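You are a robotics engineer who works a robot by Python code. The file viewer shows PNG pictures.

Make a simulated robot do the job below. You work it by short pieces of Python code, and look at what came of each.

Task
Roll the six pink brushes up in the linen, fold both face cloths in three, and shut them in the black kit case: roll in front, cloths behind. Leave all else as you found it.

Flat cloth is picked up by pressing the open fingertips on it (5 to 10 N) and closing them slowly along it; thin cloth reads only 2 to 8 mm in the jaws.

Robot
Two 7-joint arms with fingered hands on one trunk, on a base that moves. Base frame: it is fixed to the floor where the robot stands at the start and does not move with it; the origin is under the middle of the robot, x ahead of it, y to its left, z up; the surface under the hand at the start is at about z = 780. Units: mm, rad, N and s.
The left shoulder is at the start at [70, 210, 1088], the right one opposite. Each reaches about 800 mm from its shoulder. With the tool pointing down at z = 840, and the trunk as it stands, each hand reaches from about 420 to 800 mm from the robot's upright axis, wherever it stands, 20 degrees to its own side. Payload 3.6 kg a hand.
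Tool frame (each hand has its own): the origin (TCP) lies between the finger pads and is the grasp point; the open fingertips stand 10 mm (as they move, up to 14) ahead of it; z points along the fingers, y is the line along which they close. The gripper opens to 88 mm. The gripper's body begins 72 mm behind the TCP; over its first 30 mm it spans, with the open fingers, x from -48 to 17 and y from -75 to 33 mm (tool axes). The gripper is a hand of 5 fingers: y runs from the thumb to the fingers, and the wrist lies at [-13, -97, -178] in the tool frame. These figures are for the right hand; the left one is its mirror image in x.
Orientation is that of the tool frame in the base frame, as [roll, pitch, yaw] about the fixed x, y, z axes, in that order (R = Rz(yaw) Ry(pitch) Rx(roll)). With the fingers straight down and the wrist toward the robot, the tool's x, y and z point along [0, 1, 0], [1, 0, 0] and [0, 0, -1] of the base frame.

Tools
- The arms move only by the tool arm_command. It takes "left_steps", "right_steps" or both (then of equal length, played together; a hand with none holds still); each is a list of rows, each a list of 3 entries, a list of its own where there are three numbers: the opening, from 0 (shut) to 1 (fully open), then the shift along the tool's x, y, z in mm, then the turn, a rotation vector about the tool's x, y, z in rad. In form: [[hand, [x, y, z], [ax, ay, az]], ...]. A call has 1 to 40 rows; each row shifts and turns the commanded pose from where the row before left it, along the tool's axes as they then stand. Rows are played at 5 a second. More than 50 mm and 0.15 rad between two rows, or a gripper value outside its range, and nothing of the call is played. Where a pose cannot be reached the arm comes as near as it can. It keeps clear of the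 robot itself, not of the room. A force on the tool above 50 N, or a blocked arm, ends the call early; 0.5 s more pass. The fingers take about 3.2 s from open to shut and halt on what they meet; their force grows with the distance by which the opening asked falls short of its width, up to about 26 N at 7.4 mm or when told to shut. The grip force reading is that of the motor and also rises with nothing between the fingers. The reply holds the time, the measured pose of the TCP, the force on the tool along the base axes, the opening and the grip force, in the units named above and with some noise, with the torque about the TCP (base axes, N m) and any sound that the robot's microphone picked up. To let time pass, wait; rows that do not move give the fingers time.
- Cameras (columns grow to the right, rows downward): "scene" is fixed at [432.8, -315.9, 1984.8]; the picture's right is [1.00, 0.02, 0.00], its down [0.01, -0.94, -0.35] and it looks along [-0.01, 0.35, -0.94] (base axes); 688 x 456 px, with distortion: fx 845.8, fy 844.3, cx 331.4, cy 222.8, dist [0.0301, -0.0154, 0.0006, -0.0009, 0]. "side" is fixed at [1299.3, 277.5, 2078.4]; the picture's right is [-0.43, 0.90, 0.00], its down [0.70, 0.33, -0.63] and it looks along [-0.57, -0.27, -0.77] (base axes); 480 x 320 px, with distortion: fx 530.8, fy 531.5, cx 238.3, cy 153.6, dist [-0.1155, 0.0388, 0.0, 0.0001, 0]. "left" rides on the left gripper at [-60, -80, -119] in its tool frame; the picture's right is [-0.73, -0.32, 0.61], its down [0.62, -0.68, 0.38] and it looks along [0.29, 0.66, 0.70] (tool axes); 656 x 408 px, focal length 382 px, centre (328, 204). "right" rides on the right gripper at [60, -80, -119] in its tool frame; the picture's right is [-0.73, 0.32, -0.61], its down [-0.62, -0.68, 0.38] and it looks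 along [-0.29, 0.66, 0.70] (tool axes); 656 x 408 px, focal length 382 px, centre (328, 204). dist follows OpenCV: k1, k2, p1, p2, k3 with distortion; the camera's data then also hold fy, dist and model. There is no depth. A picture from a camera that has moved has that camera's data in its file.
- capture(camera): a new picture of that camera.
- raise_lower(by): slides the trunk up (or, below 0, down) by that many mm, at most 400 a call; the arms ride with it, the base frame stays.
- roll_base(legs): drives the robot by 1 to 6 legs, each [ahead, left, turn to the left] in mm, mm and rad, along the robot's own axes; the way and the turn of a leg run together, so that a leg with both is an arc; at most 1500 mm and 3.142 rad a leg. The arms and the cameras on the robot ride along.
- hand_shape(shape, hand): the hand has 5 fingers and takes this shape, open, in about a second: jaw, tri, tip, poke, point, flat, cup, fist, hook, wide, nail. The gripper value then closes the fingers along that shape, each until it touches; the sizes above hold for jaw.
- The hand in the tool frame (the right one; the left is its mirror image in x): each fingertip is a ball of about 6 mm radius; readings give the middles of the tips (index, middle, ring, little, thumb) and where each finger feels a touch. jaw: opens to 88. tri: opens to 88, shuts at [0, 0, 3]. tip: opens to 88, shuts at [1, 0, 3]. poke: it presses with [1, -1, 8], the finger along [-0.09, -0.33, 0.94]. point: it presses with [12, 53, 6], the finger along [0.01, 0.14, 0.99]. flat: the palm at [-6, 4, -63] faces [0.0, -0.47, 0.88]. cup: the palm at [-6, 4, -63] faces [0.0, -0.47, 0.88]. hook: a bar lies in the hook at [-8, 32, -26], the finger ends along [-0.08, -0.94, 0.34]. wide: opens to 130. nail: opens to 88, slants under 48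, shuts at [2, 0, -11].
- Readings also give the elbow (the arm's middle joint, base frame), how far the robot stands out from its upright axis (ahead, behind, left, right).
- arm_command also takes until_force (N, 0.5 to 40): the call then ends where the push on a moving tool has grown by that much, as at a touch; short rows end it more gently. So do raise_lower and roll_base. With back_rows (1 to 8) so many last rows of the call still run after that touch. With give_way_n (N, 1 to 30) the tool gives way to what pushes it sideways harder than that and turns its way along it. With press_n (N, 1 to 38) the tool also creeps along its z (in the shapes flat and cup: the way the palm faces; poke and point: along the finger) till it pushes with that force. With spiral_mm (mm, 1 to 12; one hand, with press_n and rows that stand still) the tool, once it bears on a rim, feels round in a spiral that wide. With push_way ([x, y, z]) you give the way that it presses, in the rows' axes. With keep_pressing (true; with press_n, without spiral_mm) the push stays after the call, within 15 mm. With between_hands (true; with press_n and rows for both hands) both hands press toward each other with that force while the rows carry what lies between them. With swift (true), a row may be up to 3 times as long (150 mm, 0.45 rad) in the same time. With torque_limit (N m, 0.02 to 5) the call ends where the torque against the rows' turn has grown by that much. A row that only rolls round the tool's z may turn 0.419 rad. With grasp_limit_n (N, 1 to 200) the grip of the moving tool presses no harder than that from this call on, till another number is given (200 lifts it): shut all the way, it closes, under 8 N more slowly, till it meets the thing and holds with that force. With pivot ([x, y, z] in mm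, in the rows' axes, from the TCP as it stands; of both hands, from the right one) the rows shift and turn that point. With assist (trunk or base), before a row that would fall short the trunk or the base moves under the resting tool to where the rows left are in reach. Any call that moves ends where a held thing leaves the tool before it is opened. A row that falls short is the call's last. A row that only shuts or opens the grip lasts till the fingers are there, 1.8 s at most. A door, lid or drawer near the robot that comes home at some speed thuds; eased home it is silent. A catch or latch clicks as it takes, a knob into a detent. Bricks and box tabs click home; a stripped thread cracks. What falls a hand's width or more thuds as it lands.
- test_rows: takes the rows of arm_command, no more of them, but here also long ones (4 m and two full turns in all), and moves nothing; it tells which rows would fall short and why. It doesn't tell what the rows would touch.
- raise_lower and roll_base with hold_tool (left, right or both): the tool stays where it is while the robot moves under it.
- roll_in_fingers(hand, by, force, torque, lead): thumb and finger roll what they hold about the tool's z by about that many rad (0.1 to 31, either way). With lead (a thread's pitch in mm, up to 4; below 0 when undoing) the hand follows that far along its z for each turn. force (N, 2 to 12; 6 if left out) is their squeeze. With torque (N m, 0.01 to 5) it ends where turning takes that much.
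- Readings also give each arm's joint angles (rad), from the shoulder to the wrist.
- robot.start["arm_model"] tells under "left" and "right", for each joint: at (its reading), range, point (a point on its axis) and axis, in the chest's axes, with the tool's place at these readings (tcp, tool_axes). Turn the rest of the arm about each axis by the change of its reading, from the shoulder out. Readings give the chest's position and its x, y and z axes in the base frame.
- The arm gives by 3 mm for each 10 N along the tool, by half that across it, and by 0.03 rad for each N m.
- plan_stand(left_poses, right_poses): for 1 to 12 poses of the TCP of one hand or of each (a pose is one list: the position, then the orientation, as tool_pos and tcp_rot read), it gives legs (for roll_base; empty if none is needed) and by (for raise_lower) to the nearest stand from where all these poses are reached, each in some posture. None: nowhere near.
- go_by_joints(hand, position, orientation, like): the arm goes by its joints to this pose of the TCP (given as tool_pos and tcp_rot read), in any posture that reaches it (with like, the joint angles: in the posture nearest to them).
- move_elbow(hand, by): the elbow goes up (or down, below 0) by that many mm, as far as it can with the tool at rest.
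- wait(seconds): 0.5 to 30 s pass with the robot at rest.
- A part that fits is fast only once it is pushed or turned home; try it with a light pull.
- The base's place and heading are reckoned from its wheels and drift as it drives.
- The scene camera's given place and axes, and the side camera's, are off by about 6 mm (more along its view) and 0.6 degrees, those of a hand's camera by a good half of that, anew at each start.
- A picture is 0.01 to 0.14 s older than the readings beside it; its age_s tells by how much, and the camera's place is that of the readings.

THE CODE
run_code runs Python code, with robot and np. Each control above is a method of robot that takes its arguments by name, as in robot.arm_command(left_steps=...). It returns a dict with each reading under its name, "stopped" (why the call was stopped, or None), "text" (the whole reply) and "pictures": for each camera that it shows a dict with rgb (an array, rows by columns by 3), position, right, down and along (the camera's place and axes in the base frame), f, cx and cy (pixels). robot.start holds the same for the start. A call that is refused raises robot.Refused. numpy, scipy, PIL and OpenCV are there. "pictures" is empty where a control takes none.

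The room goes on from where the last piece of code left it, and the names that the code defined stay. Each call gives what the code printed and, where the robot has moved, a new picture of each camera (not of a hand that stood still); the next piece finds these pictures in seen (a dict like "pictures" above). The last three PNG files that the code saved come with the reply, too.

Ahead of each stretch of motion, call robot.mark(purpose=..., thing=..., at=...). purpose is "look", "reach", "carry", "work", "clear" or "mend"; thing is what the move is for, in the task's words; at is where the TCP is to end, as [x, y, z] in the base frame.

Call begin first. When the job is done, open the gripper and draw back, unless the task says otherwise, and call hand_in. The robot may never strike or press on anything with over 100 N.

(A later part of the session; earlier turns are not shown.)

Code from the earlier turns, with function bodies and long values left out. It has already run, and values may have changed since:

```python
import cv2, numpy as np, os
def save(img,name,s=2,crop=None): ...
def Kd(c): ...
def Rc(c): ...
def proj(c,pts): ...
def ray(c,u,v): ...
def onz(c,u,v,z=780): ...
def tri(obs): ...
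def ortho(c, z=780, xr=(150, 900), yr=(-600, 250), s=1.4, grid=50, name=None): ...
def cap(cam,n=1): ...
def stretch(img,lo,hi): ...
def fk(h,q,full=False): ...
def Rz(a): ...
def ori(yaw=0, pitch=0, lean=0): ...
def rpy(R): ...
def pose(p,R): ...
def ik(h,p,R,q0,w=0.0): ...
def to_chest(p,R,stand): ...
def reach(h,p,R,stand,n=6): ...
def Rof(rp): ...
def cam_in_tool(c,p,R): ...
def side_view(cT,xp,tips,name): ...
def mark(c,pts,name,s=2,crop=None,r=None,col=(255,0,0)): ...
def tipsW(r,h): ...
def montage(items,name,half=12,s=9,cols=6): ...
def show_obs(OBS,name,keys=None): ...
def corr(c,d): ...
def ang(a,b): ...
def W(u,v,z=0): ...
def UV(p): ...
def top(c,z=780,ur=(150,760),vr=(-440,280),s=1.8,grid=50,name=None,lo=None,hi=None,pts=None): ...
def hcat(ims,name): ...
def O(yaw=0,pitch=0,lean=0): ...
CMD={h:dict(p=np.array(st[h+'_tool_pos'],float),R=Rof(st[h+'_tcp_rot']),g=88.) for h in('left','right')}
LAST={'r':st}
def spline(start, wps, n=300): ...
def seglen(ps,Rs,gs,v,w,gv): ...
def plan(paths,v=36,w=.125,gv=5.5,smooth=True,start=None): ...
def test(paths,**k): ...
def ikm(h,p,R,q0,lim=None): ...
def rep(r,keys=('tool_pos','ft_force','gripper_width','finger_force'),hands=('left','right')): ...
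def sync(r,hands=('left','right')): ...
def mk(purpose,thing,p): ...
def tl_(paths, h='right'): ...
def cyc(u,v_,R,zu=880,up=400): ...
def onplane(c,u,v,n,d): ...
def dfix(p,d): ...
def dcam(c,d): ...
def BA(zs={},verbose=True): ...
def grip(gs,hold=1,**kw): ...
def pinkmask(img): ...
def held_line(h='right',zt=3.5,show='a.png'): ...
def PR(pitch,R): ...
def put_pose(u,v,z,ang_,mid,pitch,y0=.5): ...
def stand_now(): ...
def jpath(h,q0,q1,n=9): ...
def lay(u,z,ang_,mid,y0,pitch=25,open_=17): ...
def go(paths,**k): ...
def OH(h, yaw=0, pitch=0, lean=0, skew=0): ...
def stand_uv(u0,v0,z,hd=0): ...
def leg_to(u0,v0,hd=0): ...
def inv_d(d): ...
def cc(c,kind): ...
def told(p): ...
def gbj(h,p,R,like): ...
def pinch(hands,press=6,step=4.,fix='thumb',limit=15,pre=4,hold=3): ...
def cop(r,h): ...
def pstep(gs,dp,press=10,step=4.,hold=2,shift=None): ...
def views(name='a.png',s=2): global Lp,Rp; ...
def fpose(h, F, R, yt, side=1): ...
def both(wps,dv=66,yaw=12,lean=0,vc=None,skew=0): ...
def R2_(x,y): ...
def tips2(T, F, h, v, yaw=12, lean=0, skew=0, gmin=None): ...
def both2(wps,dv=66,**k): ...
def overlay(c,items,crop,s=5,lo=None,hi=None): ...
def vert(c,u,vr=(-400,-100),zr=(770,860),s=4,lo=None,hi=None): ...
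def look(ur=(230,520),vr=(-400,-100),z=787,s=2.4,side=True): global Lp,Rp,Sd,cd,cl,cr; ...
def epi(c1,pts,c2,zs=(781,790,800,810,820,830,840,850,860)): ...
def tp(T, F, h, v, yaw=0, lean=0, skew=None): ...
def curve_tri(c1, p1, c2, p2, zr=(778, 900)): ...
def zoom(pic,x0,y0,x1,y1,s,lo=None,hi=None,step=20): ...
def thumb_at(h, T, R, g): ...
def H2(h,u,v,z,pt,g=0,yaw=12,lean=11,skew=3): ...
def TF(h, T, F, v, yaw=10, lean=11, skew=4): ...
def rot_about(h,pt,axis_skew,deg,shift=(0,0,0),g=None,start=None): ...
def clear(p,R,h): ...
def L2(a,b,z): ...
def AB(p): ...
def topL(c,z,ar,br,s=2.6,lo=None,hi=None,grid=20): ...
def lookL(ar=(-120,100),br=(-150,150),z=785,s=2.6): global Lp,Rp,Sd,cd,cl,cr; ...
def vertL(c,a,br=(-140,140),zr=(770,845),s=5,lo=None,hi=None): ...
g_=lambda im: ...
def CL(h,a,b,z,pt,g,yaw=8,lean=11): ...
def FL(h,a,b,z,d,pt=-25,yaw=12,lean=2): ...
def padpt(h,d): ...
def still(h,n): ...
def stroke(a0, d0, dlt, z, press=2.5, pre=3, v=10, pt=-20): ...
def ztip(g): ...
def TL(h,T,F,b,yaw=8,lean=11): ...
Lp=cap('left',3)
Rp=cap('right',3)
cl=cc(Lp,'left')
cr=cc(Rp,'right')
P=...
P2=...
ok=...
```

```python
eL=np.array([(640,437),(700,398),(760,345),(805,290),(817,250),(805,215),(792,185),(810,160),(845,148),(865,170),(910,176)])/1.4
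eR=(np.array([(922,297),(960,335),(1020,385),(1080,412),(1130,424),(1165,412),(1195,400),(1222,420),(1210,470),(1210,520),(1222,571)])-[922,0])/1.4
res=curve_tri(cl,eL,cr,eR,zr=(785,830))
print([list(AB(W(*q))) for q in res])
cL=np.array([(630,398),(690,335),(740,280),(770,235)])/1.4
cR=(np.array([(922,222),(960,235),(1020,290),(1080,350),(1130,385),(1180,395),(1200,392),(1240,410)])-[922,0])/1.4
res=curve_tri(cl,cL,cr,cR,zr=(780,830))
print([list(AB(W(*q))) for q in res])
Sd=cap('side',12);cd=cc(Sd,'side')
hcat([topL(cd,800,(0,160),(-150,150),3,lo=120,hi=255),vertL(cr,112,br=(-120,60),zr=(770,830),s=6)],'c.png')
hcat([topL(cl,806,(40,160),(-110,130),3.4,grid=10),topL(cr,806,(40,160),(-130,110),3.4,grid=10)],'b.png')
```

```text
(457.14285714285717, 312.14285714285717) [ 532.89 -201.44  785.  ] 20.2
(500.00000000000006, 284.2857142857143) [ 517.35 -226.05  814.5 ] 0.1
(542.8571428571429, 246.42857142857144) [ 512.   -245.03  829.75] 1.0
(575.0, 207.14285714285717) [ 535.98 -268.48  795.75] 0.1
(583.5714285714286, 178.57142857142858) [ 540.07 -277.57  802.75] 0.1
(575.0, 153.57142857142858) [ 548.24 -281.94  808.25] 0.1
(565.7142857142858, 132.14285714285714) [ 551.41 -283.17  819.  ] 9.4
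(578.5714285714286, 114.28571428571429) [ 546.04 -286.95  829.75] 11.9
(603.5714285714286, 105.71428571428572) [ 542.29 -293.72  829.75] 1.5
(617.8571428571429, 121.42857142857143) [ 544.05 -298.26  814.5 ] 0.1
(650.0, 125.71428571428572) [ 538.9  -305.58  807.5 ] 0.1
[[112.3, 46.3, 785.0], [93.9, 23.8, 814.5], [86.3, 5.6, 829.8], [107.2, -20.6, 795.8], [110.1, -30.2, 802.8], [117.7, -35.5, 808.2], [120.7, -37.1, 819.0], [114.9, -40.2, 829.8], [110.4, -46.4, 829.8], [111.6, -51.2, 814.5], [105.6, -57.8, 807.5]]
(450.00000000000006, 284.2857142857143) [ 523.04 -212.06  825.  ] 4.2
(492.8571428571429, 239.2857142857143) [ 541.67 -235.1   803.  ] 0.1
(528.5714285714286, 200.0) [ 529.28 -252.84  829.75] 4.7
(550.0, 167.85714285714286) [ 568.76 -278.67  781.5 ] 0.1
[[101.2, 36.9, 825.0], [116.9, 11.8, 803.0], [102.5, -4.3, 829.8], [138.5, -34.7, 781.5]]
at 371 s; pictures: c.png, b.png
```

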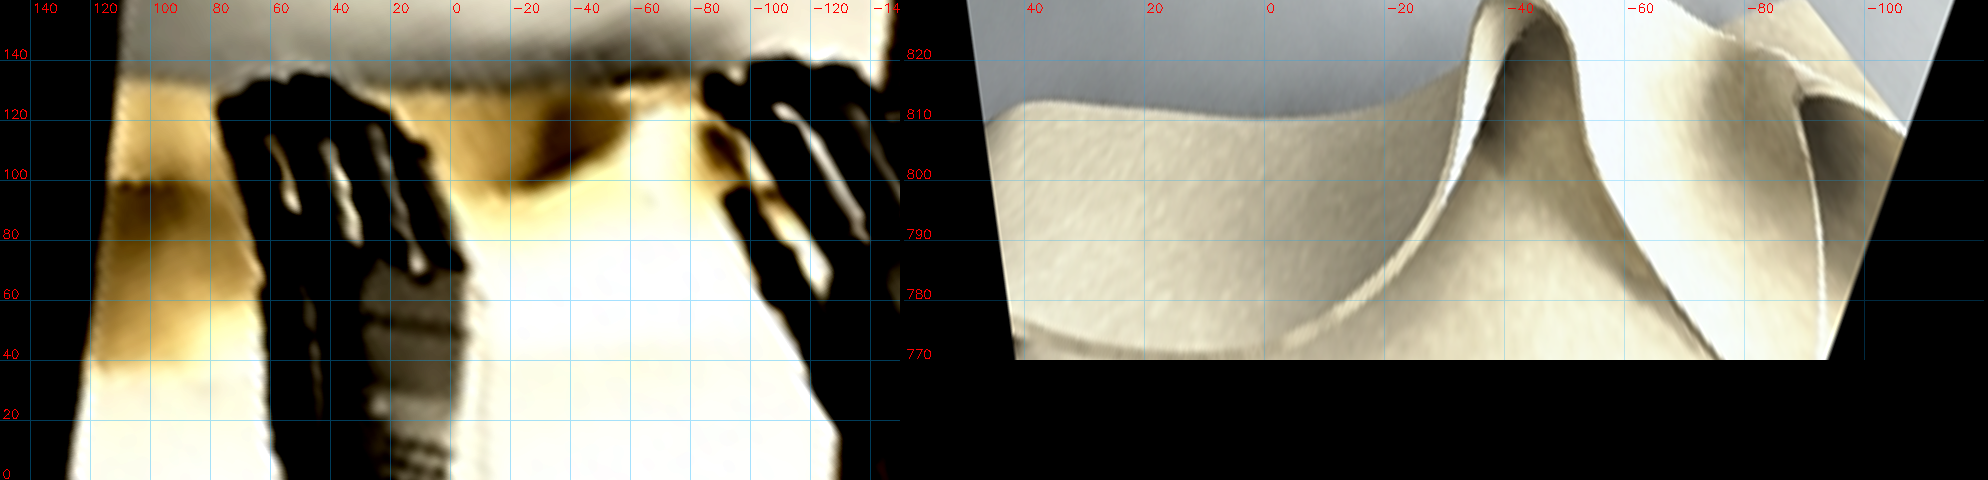

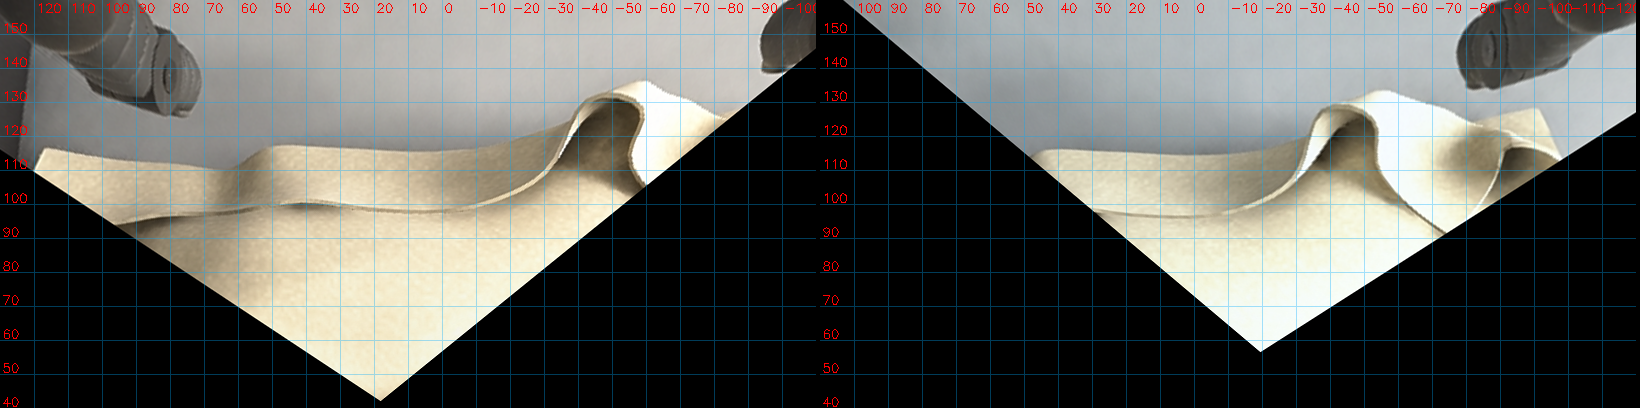

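```python
print(AB(cl['position']) if 'position' in cl else cl.keys(),AB(cr['position']) if 'position' in cr else '')
A=zoom(Lp,520,60,656,220,5);B=zoom(Rp,130,250,310,408,5)
hcat([A,B],'a.png')
```

```text
[ 21.4  26.3 957. ] [ 29.6 -30.8 956.9]
at 371 s; pictures: a.png
```

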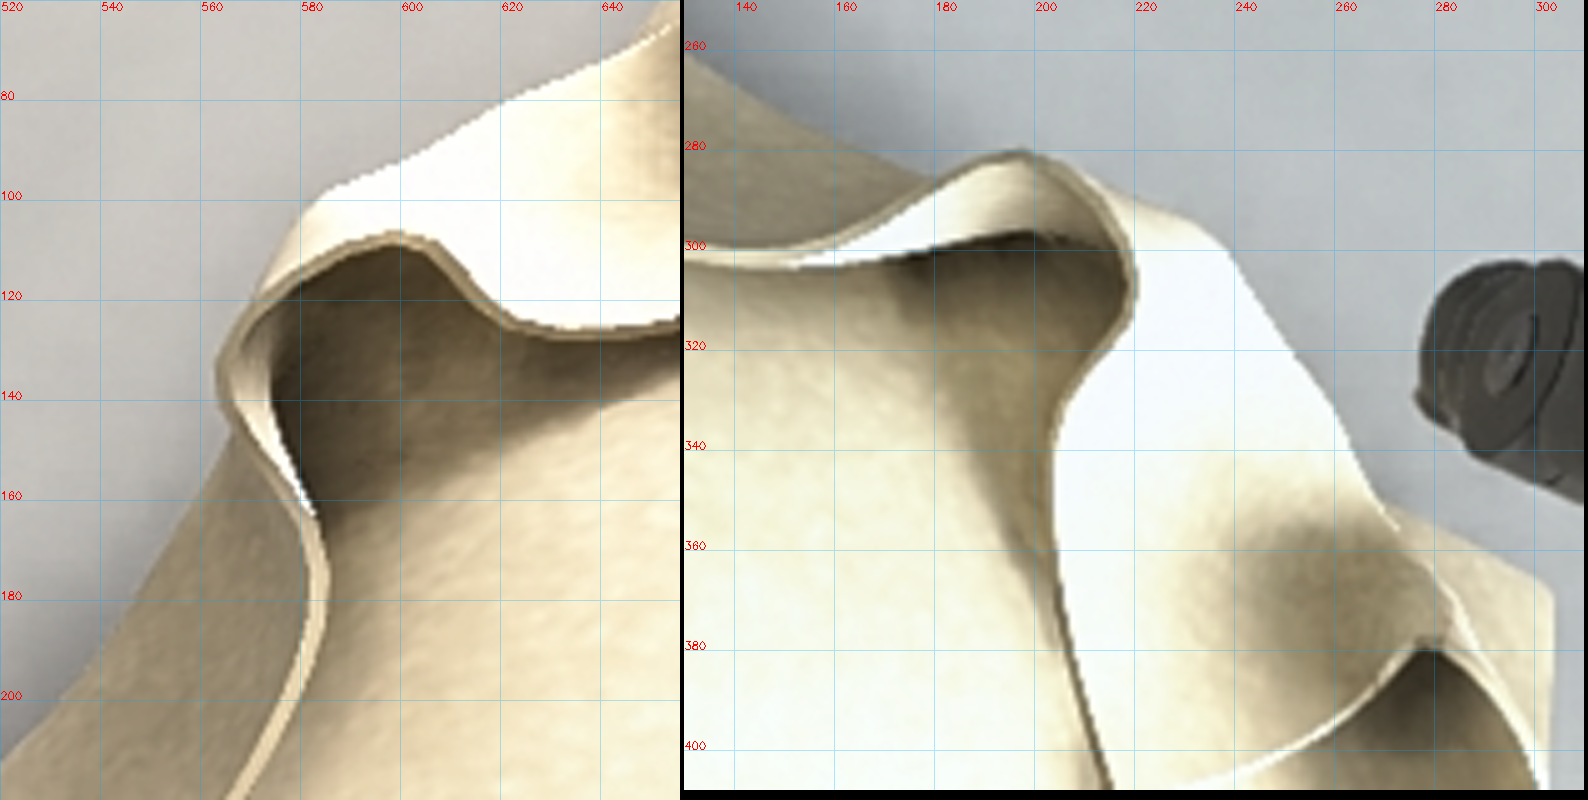

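```python
for nm,a,b in [('apexL',(564,134),(195,281)),('apexR',(601,107),(220,306)),('left foot',(583,180),(143,301)),('right foot',(632,126),(203,342)),('crease',(584,98),(236,297))]:
    p,res=tri([(cl,*a),(cr,*b)]);print(nm,AB(p),np.round(res,1))
```

```text
apexL [119.7 -36.2 818.5] [1.1 1.1]
apexR [115.5 -50.  822. ] [0.5 0.5]
left foot [104.5 -26.9 810. ] [1. 1.]
right foot [108.6 -55.1 807.6] [1.5 1.5]
crease [127.  -53.8 817.2] [0.9 0.9]
at 371 s; pictures: none, as the robot has not moved
```

```python
sync(LAST['r'])
def TT(h,a,z,b,pt=-30,L=48,yaw=8,lean=8): return TL(h,(a,z),(a+L*np.cos(np.radians(pt)),z-L*np.sin(np.radians(pt))),b,yaw,lean)
P={'right':[TT('right',100,828,-48,-22),TT('right',106,813,-42,-26),TT('right',120,806,-42,-30),TT('right',136,801,-46,-33),TT('right',147,799,-62,-35),TT('right',148,799,-88,-35)]}
mk('work','linen',P['right'][-1][0])
ok=True
try: r=go(P,v=9,w=.08,hold=1)
except RuntimeError as e: print(e);ok=False
if ok: lookL(ar=(20,220),z=795)
```

```text
NOT RUN: right hand would fall short: row 10, 11 (row 10: the arm is stretched; short by 3.0 mm and 0.0 rad; the last pose is in reach with the trunk moved by -150.0 mm; with assist the robot looks for a place from which the rows are in reach)
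short
at 371 s; pictures: scene, side
```

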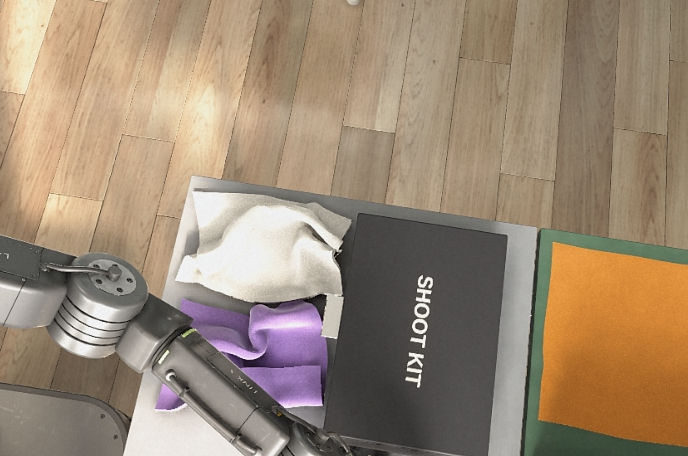

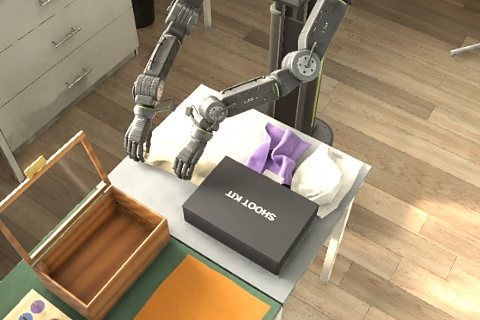

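```python
P={'right':[TT('right',100,828,-48,-24,42),TT('right',106,813,-42,-30,40),TT('right',120,806,-42,-34,38),TT('right',135,801,-46,-38,38),TT('right',144,799,-62,-40,38),TT('right',144,799,-88,-40,38)]}
mk('work','linen',P['right'][-1][0])
ok=True
try: r=go(P,v=9,w=.08,hold=1)
except RuntimeError as e: print(e);ok=False
if ok: lookL(ar=(20,220),z=795)
```

```text
rows 15 t 374.8 stopped: None
  right uvz [ 594.23 -326.34  812.4 ] ypl [ 17.5  -39.62   1.49] F [-0.87 -3.06 -1.1 ] w 26.0 grip 0.0 {}
left [[150.3, 57.3, 844.4], [152.9, 70.4, 844.9], [154.1, 84.9, 847.4], [109.9, 68.3, 840.6]]
right [[173.5, -77.4, 821.3], [175.8, -92.5, 822.2], [176.5, -104.3, 824.1], [145.4, -87.5, 797.1]]
at 375 s; pictures: scene, right, side, a.png, b.png, c.png
```

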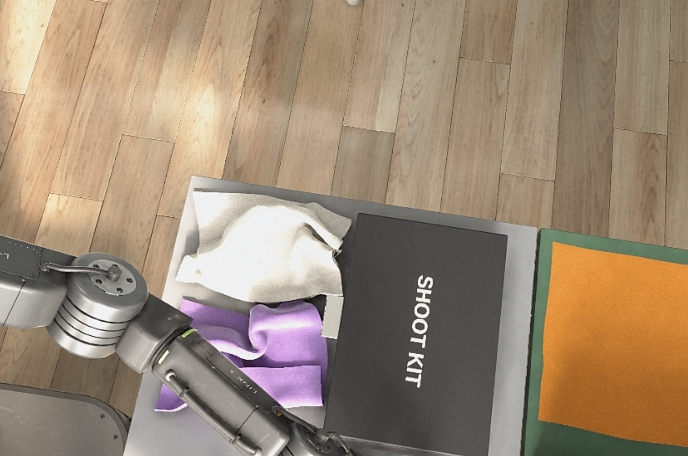

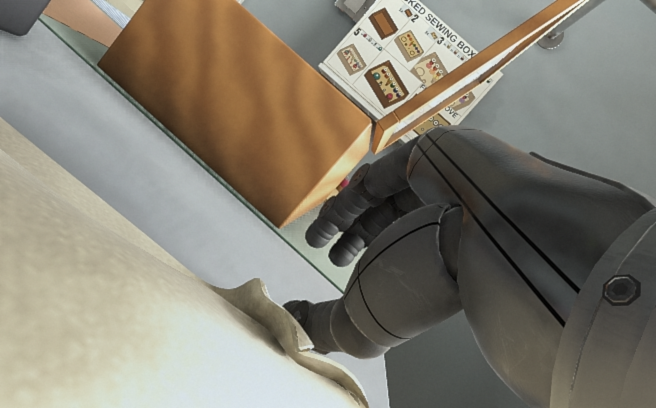

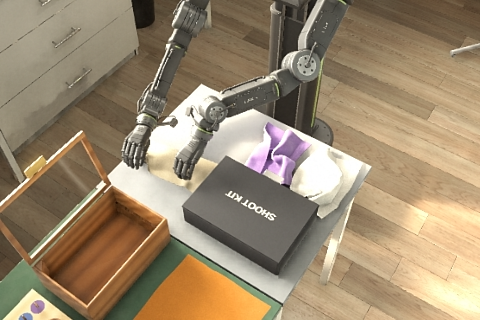

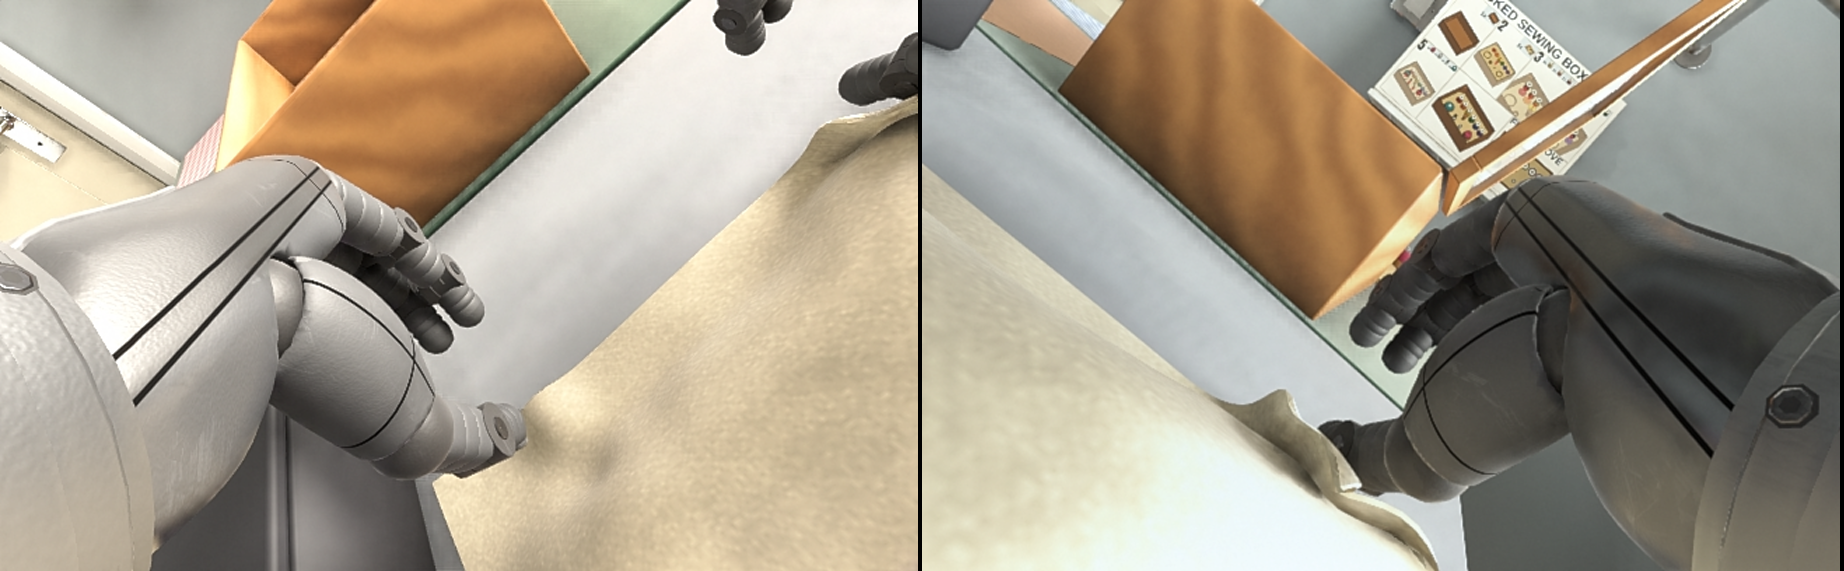

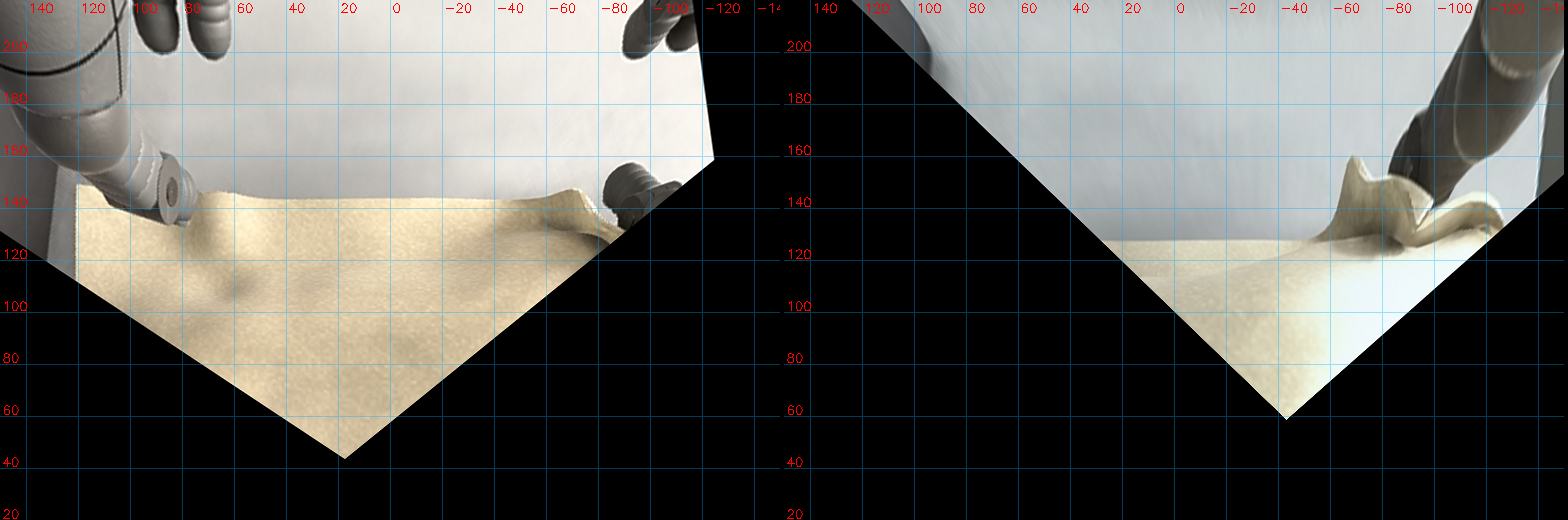

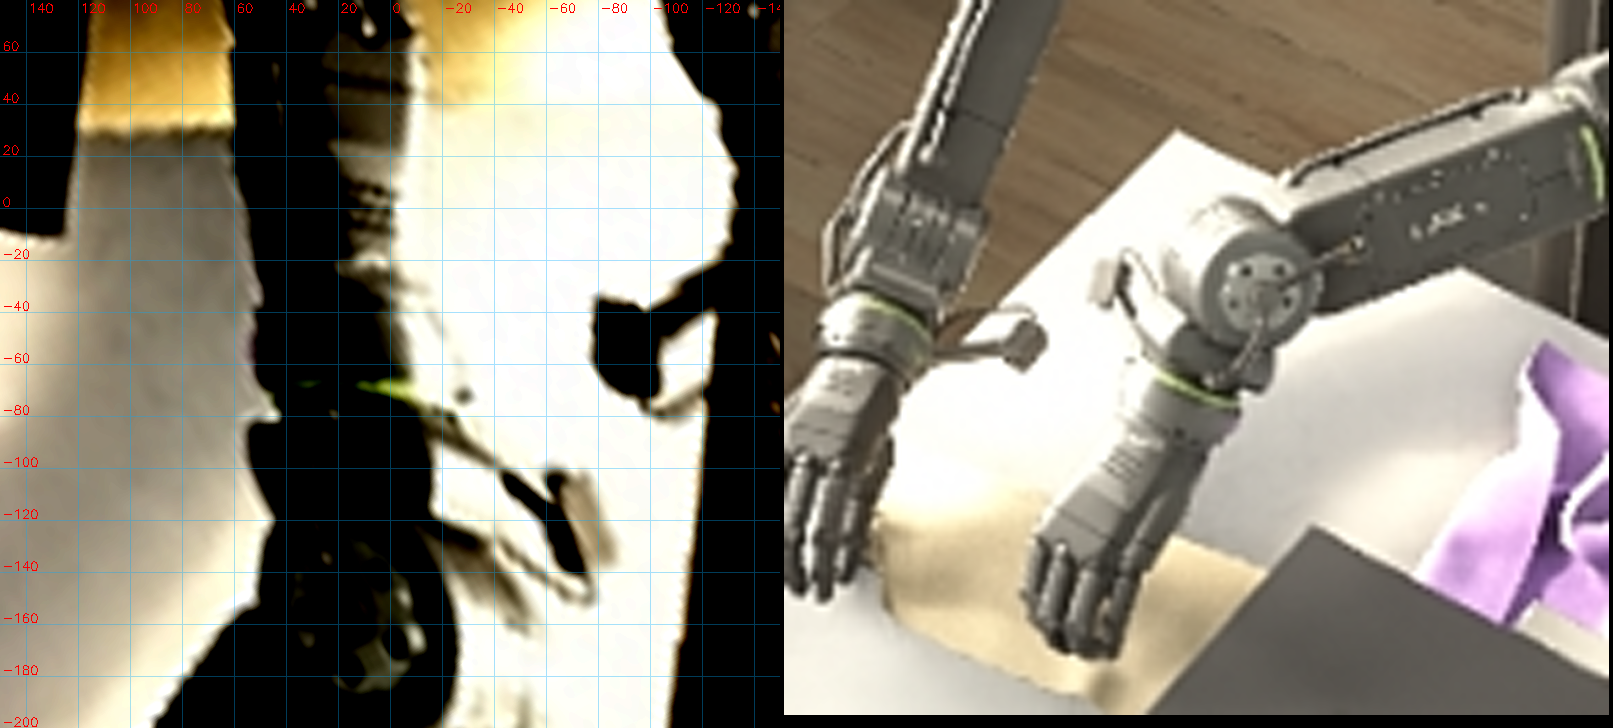

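```python
sync(LAST['r'])
P={'right':[TT('right',147,822,-84,-32,42),TL('right',(90,838),(160,858),-68,8,10),TL('right',(20,828),(128,832),-58,8,11)],
   'left':[TL('left',(100,841),(150,846),66,8,5),TL('left',(66,842),(142,846),56,8,8),TL('left',(14,828),(122,832),46,8,10)]}
mk('reach','linen',TL('right',(24,790),(124,790),-58)[0])
ok=True
try: r=go(P,v=16,w=.1,gv=7,hold=1)
except RuntimeError as e: print(e);ok=False
if ok:
    lookL(ar=(-10,190),z=795)
    hcat([topL(cd,795,(-10,190),(-150,150),2.6,lo=140,hi=255),cv2.resize(Sd['rgb'][80:200,110:260],None,fx=5,fy=5,interpolation=cv2.INTER_CUBIC)],'c.png')
```

```text
rows 13 t 378.9 stopped: None
  right uvz [ 505.46 -301.79  830.1 ] ypl [14.88 -2.29 10.38] F [-0.62 -1.3  -0.1 ] w 94.3 grip 0.0 {}
  left uvz [ 490.19 -215.8   830.  ] ypl [-0.92 -2.29 -9.69] F [ 0.59  0.09 -0.4 ] w 97.3 grip 0.1 {}
left [[120.4, 25.4, 833.4], [122.8, 39.1, 830.0], [126.1, 52.2, 830.9], [13.6, 44.7, 828.3]]
right [[122.9, -37.8, 829.6], [128.6, -51.2, 829.1], [130.9, -65.5, 830.6], [18.3, -58.0, 828.1]]
at 379 s; pictures: scene, right, left, side, a.png, b.png, c.png
```

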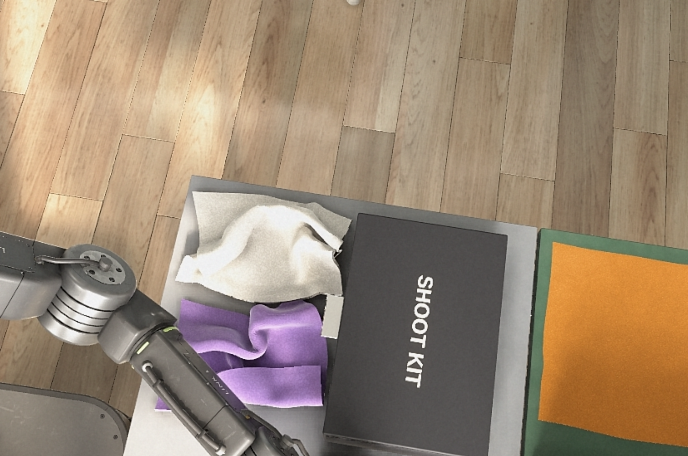

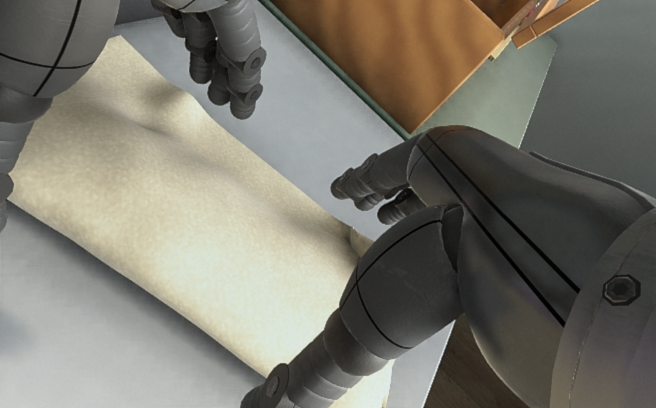

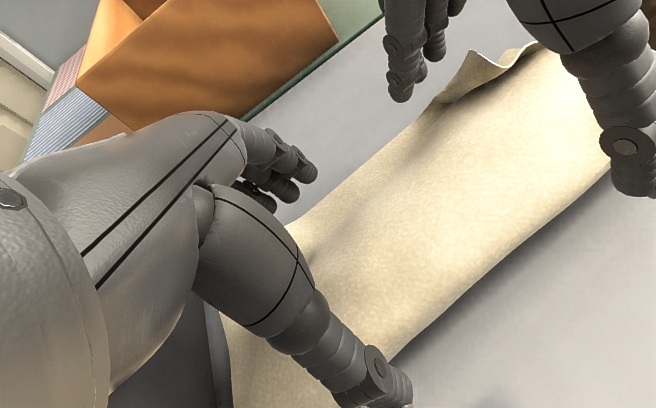

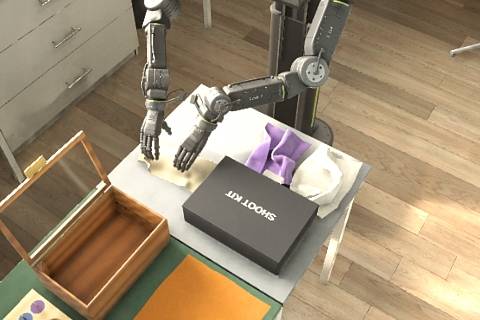

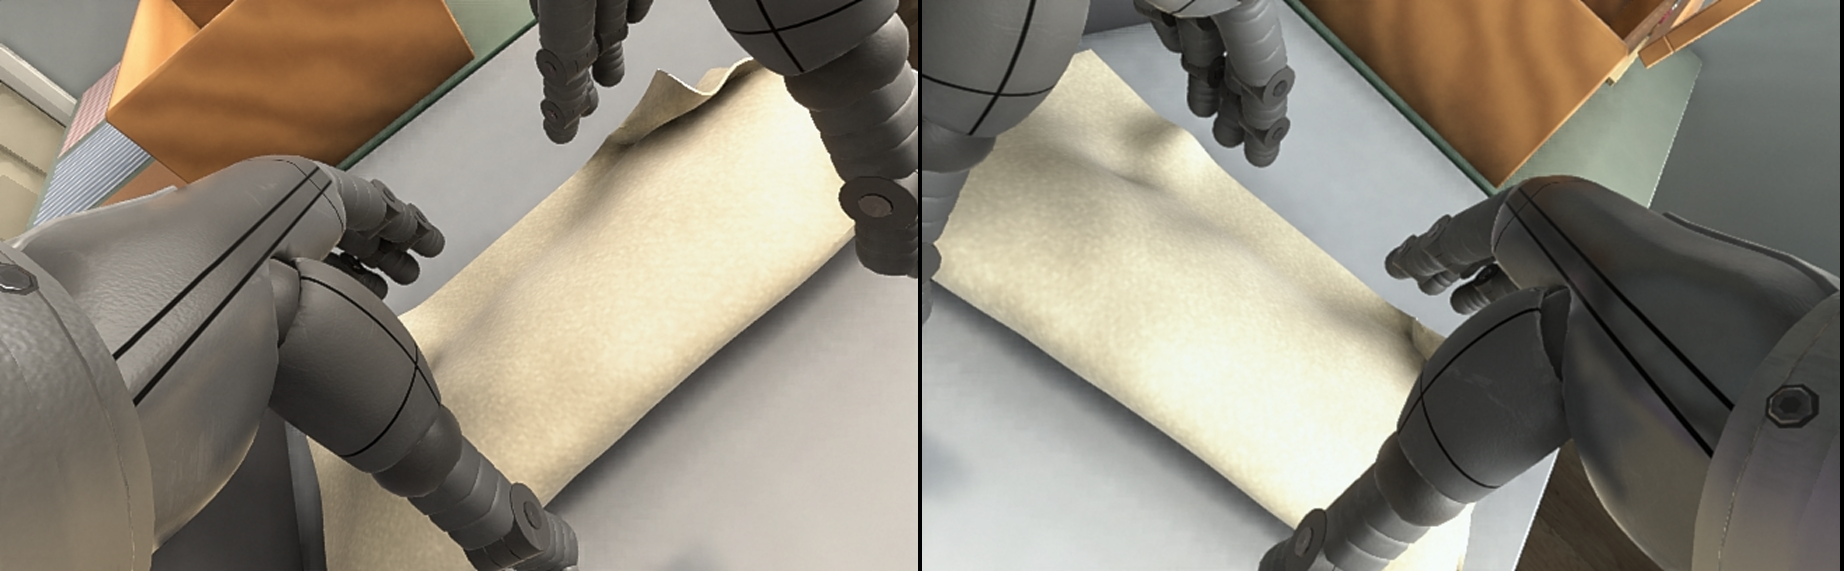

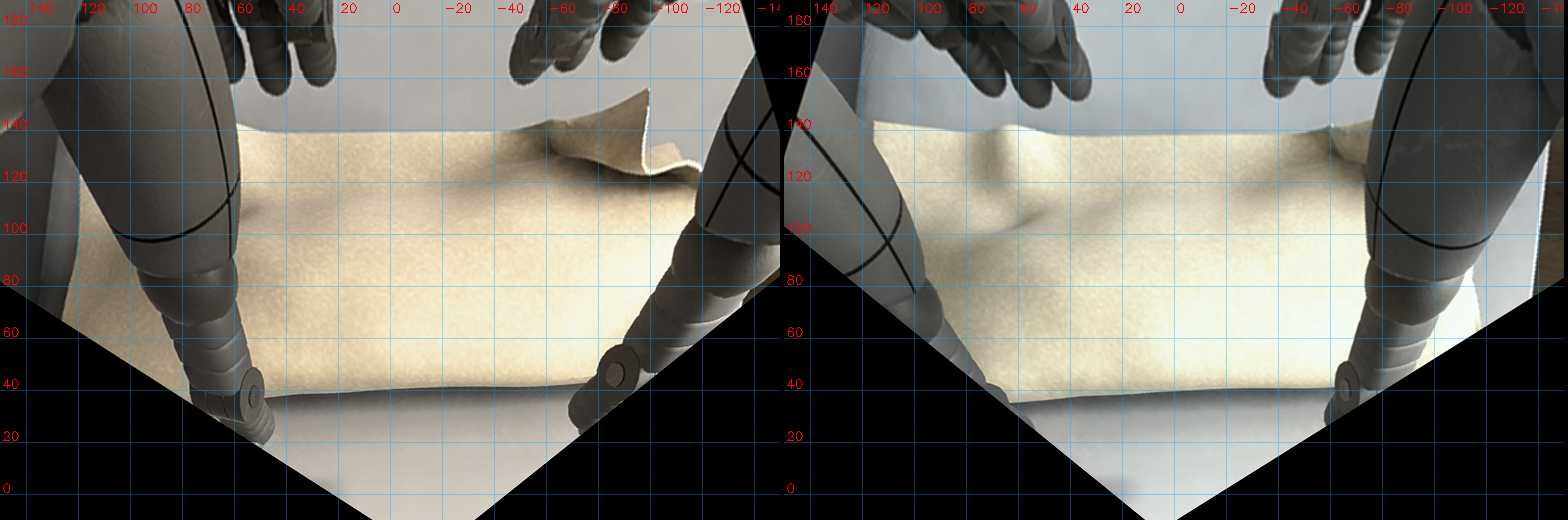

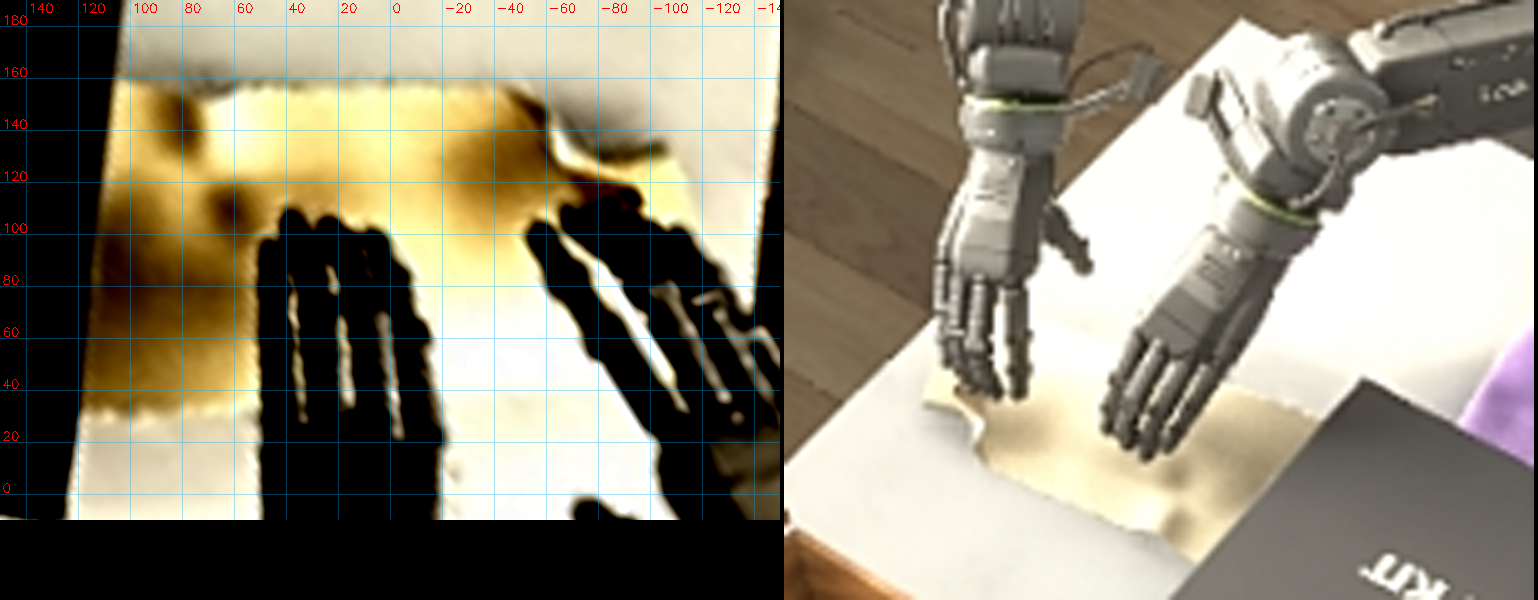

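```python
sync(LAST['r'])
P={'left':[TL('left',(19,806),(120,810),42,8,8),TL('left',(24,789),(117,791.3),42,8,8)],
   'right':[TL('right',(24,806),(130,810),-56,8,9),TL('right',(29,789),(128,791.3),-56,8,9)]}
print(test(P,v=10)[:200])
r=go(P,v=10,w=.08,gv=5)
print(r['left_fingertips'],r['right_fingertips'])
P={'left':[TL('left',(a,787.5),(f,789.8),42,8,8) for a,f in((26,116),(36,113),(46,110))],
   'right':[TL('right',(a,787.5),(f,789.8),-56,8,9) for a,f in((31,127),(43,123),(55,119))]}
mk('work','linen',P['right'][-1][0])
try: r=go(P,v=6,w=.08,gv=3.5,press_n=2.5,grasp_limit_n=10,hold=2)
except RuntimeError as e: print(e)
lookL(ar=(-10,190),z=795)
```

```text
every row is in reach
left fingertips at the last pose, as now bent (base frame): [[508.0, -299.0, 795.0], [511.0, -285.0, 791.0], [514.0, -272.0, 792.0], [514.0, -256.0, 808.0], [402.0, -277.0, 791.0
rows 4 t 380.2 stopped: None
  left uvz [ 491.87 -216.97  792.  ] ypl [-1.   -1.4  -8.02] F [ 0.14 -0.28  0.8 ] w 81.0 grip 0.0 {}
  right uvz [ 510.91 -300.39  792.2 ] ypl [15.02 -1.39  9.  ] F [-0.9  -0.74  0.2 ] w 88.1 grip 0.0 {}
[[-4.2, 47.1, 3.2], [10.3, 47.3, 3.1], [22.9, 48.3, 0.8], [35.4, 46.3, -14.8], [0.4, -47.6, 1.9]] [[5.0, 48.8, 1.2], [-9.5, 50.7, 2.7], [-23.6, 49.6, 0.3], [-37.3, 47.5, -16.5], [0.2, -51.4, 0.9]]
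rows 13 t 383.6 stopped: None
  left uvz [ 499.65 -213.51  791.9 ] ypl [-1.01 -1.79 -7.91] F [ 0.05 -1.    2.5 ] w 54.7 grip 2.3 {'left_touch': [None, None, None, None, [4.9, -38.8, 9.4]]}
  right uvz [ 520.28 -300.85  791.8 ] ypl [15.12 -1.9   8.83] F [-0.47 -0.27  3.6 ] w 37.3 grip 0.9 {}
left [[110.0, 28.2, 791.0], [110.4, 42.2, 789.0], [112.9, 56.3, 790.2], [42.9, 42.9, 787.0]]
right [[109.9, -42.2, 790.8], [114.9, -56.0, 788.4], [111.5, -70.1, 789.0], [62.6, -53.9, 788.2]]
at 384 s; pictures: scene, right, left, side, a.png, b.png, c.png
```

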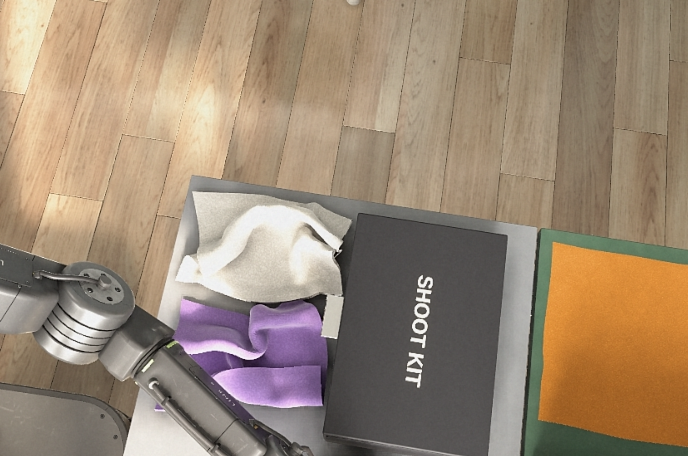

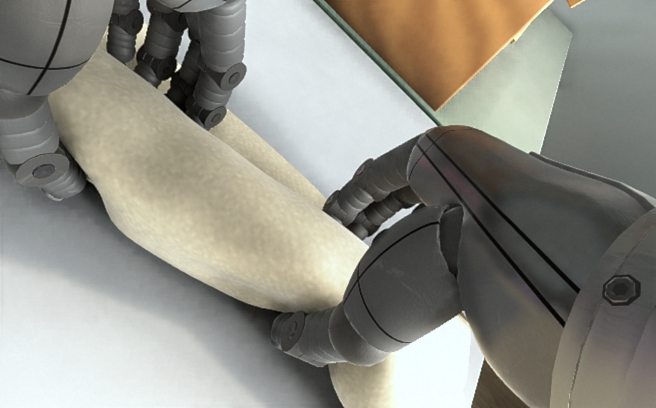

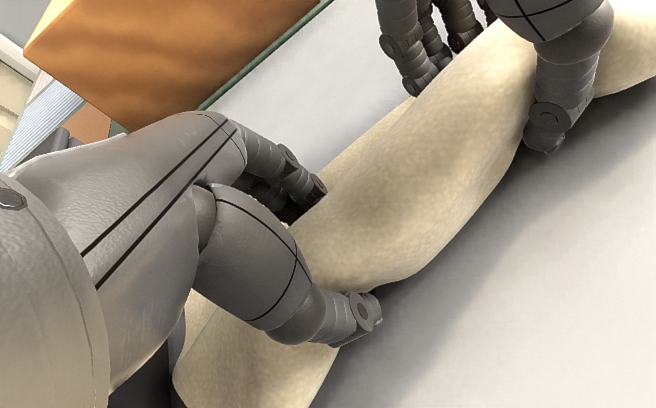

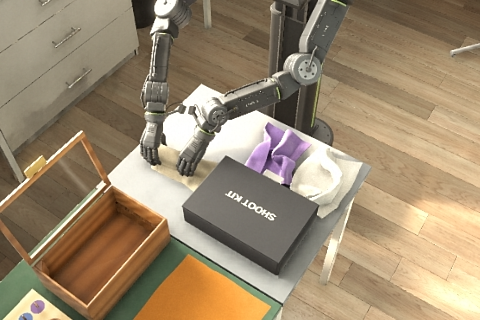

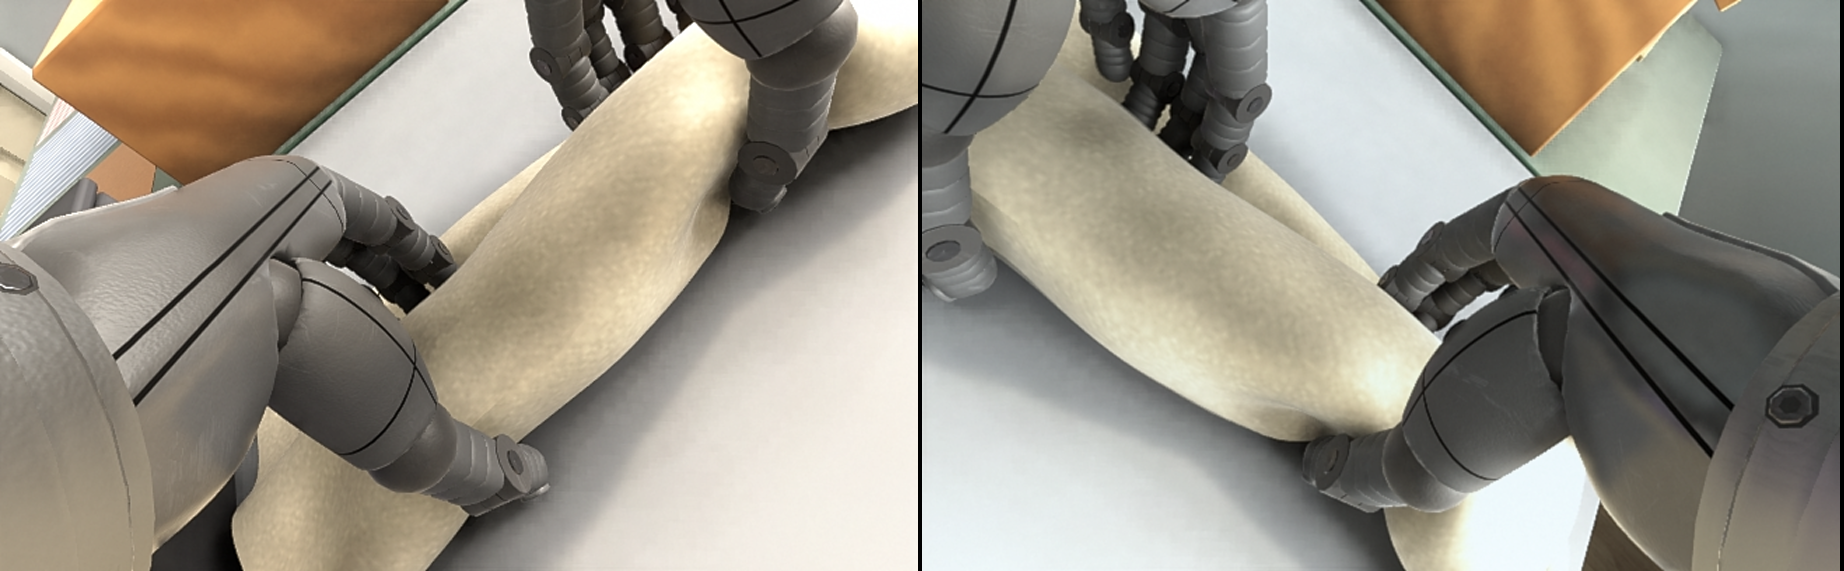

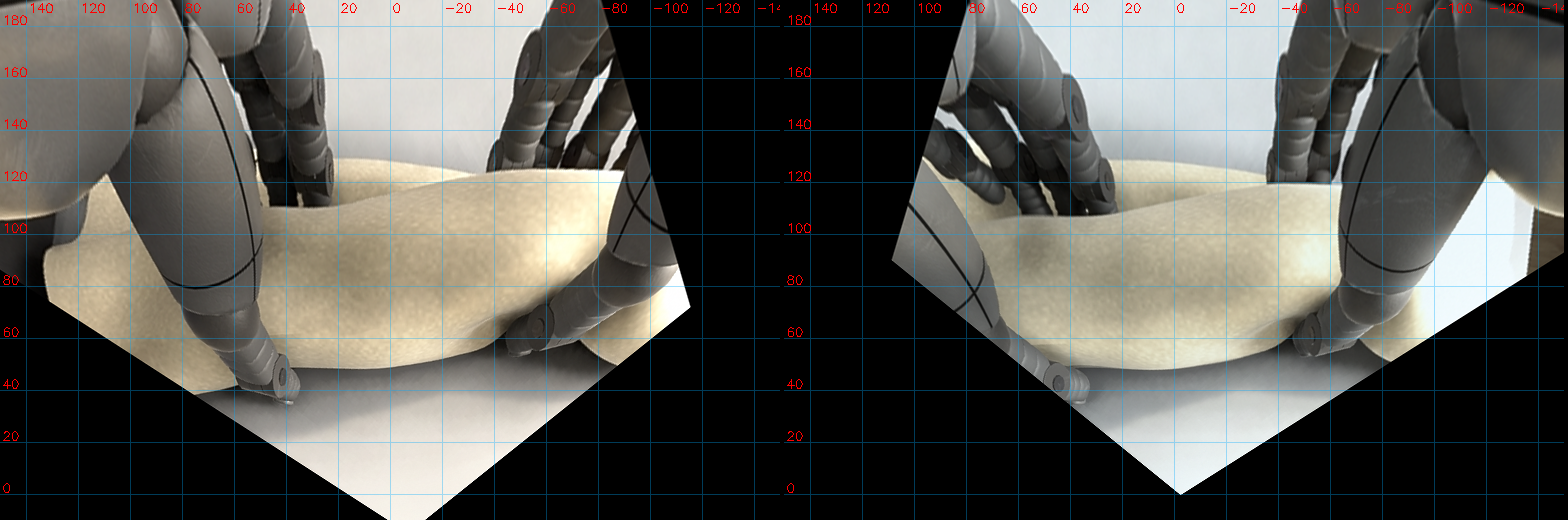

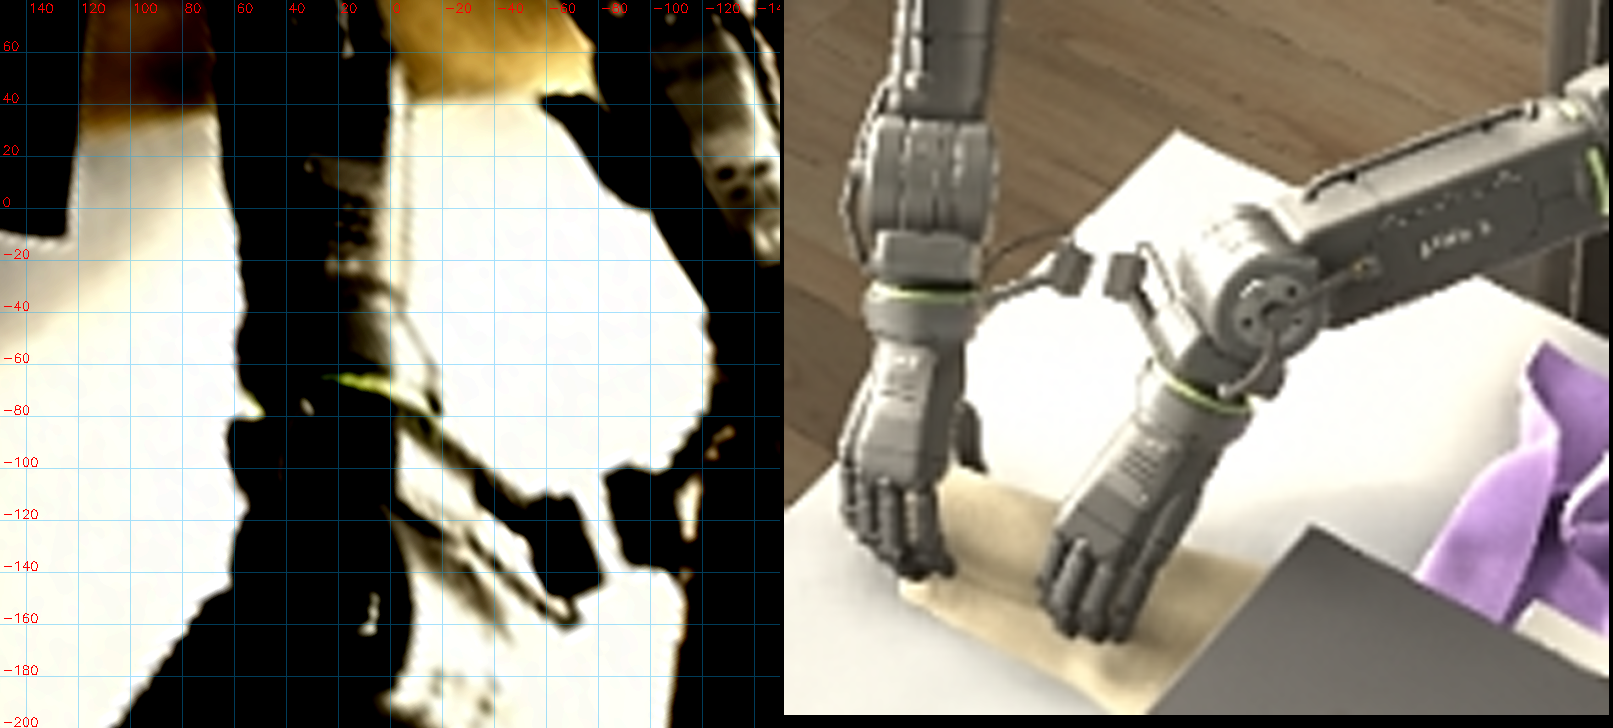

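```python
r=LAST['r'];sync(r)
P={'left':[TL('left',(a,788.3),(f,790.4),42.5,8,8) for a,f in((49,110),(56,108),(62,106))],
   'right':[TL('right',(a,788.6),(f,790.6),-54.5,8,9) for a,f in((63,114),(67,112),(70,110))]}
print([round(g,1) for h in P for p,R,g in P[h]],CMD['left']['g'],CMD['right']['g'])
CMD['right']['g']=40
try: r=go(P,v=5,w=.08,gv=3.3,grasp_limit_n=8,hold=4)
except RuntimeError as e: print(e)
print(r['text'].count('touch'),[r.get(h+'_touch') for h in P])
lookL(ar=(-10,190),z=795)
```

```text
[49.6, 40.6, 32.5, 39.5, 33.5, 28.4] 52.670685455035084 52.670685455035084
rows 11 t 388.3 stopped: None
  left uvz [ 505.49 -211.24  792.5 ] ypl [-0.98 -2.93 -7.52] F [ 0.75 -1.    2.6 ] w 26.9 grip 0.2 {}
  right uvz [ 522.28 -302.07  791.8 ] ypl [14.7  -2.81  8.78] F [-0.57  0.42  2.6 ] w 23.7 grip 0.2 {'right_touch': [None, None, None, None, [-2.9, -19.2, 7.5]]}
1 [None, [None, None, None, None, [-2.9, -19.2, 7.5]]]
left [[105.3, 30.7, 790.9], [106.2, 45.8, 790.0], [102.7, 60.4, 789.9], [66.8, 40.7, 789.9]]
right [[106.7, -44.6, 789.8], [109.7, -58.1, 788.7], [106.5, -72.3, 789.6], [70.6, -53.2, 788.5]]
at 389 s; pictures: scene, right, left, side, a.png, b.png, c.png
```

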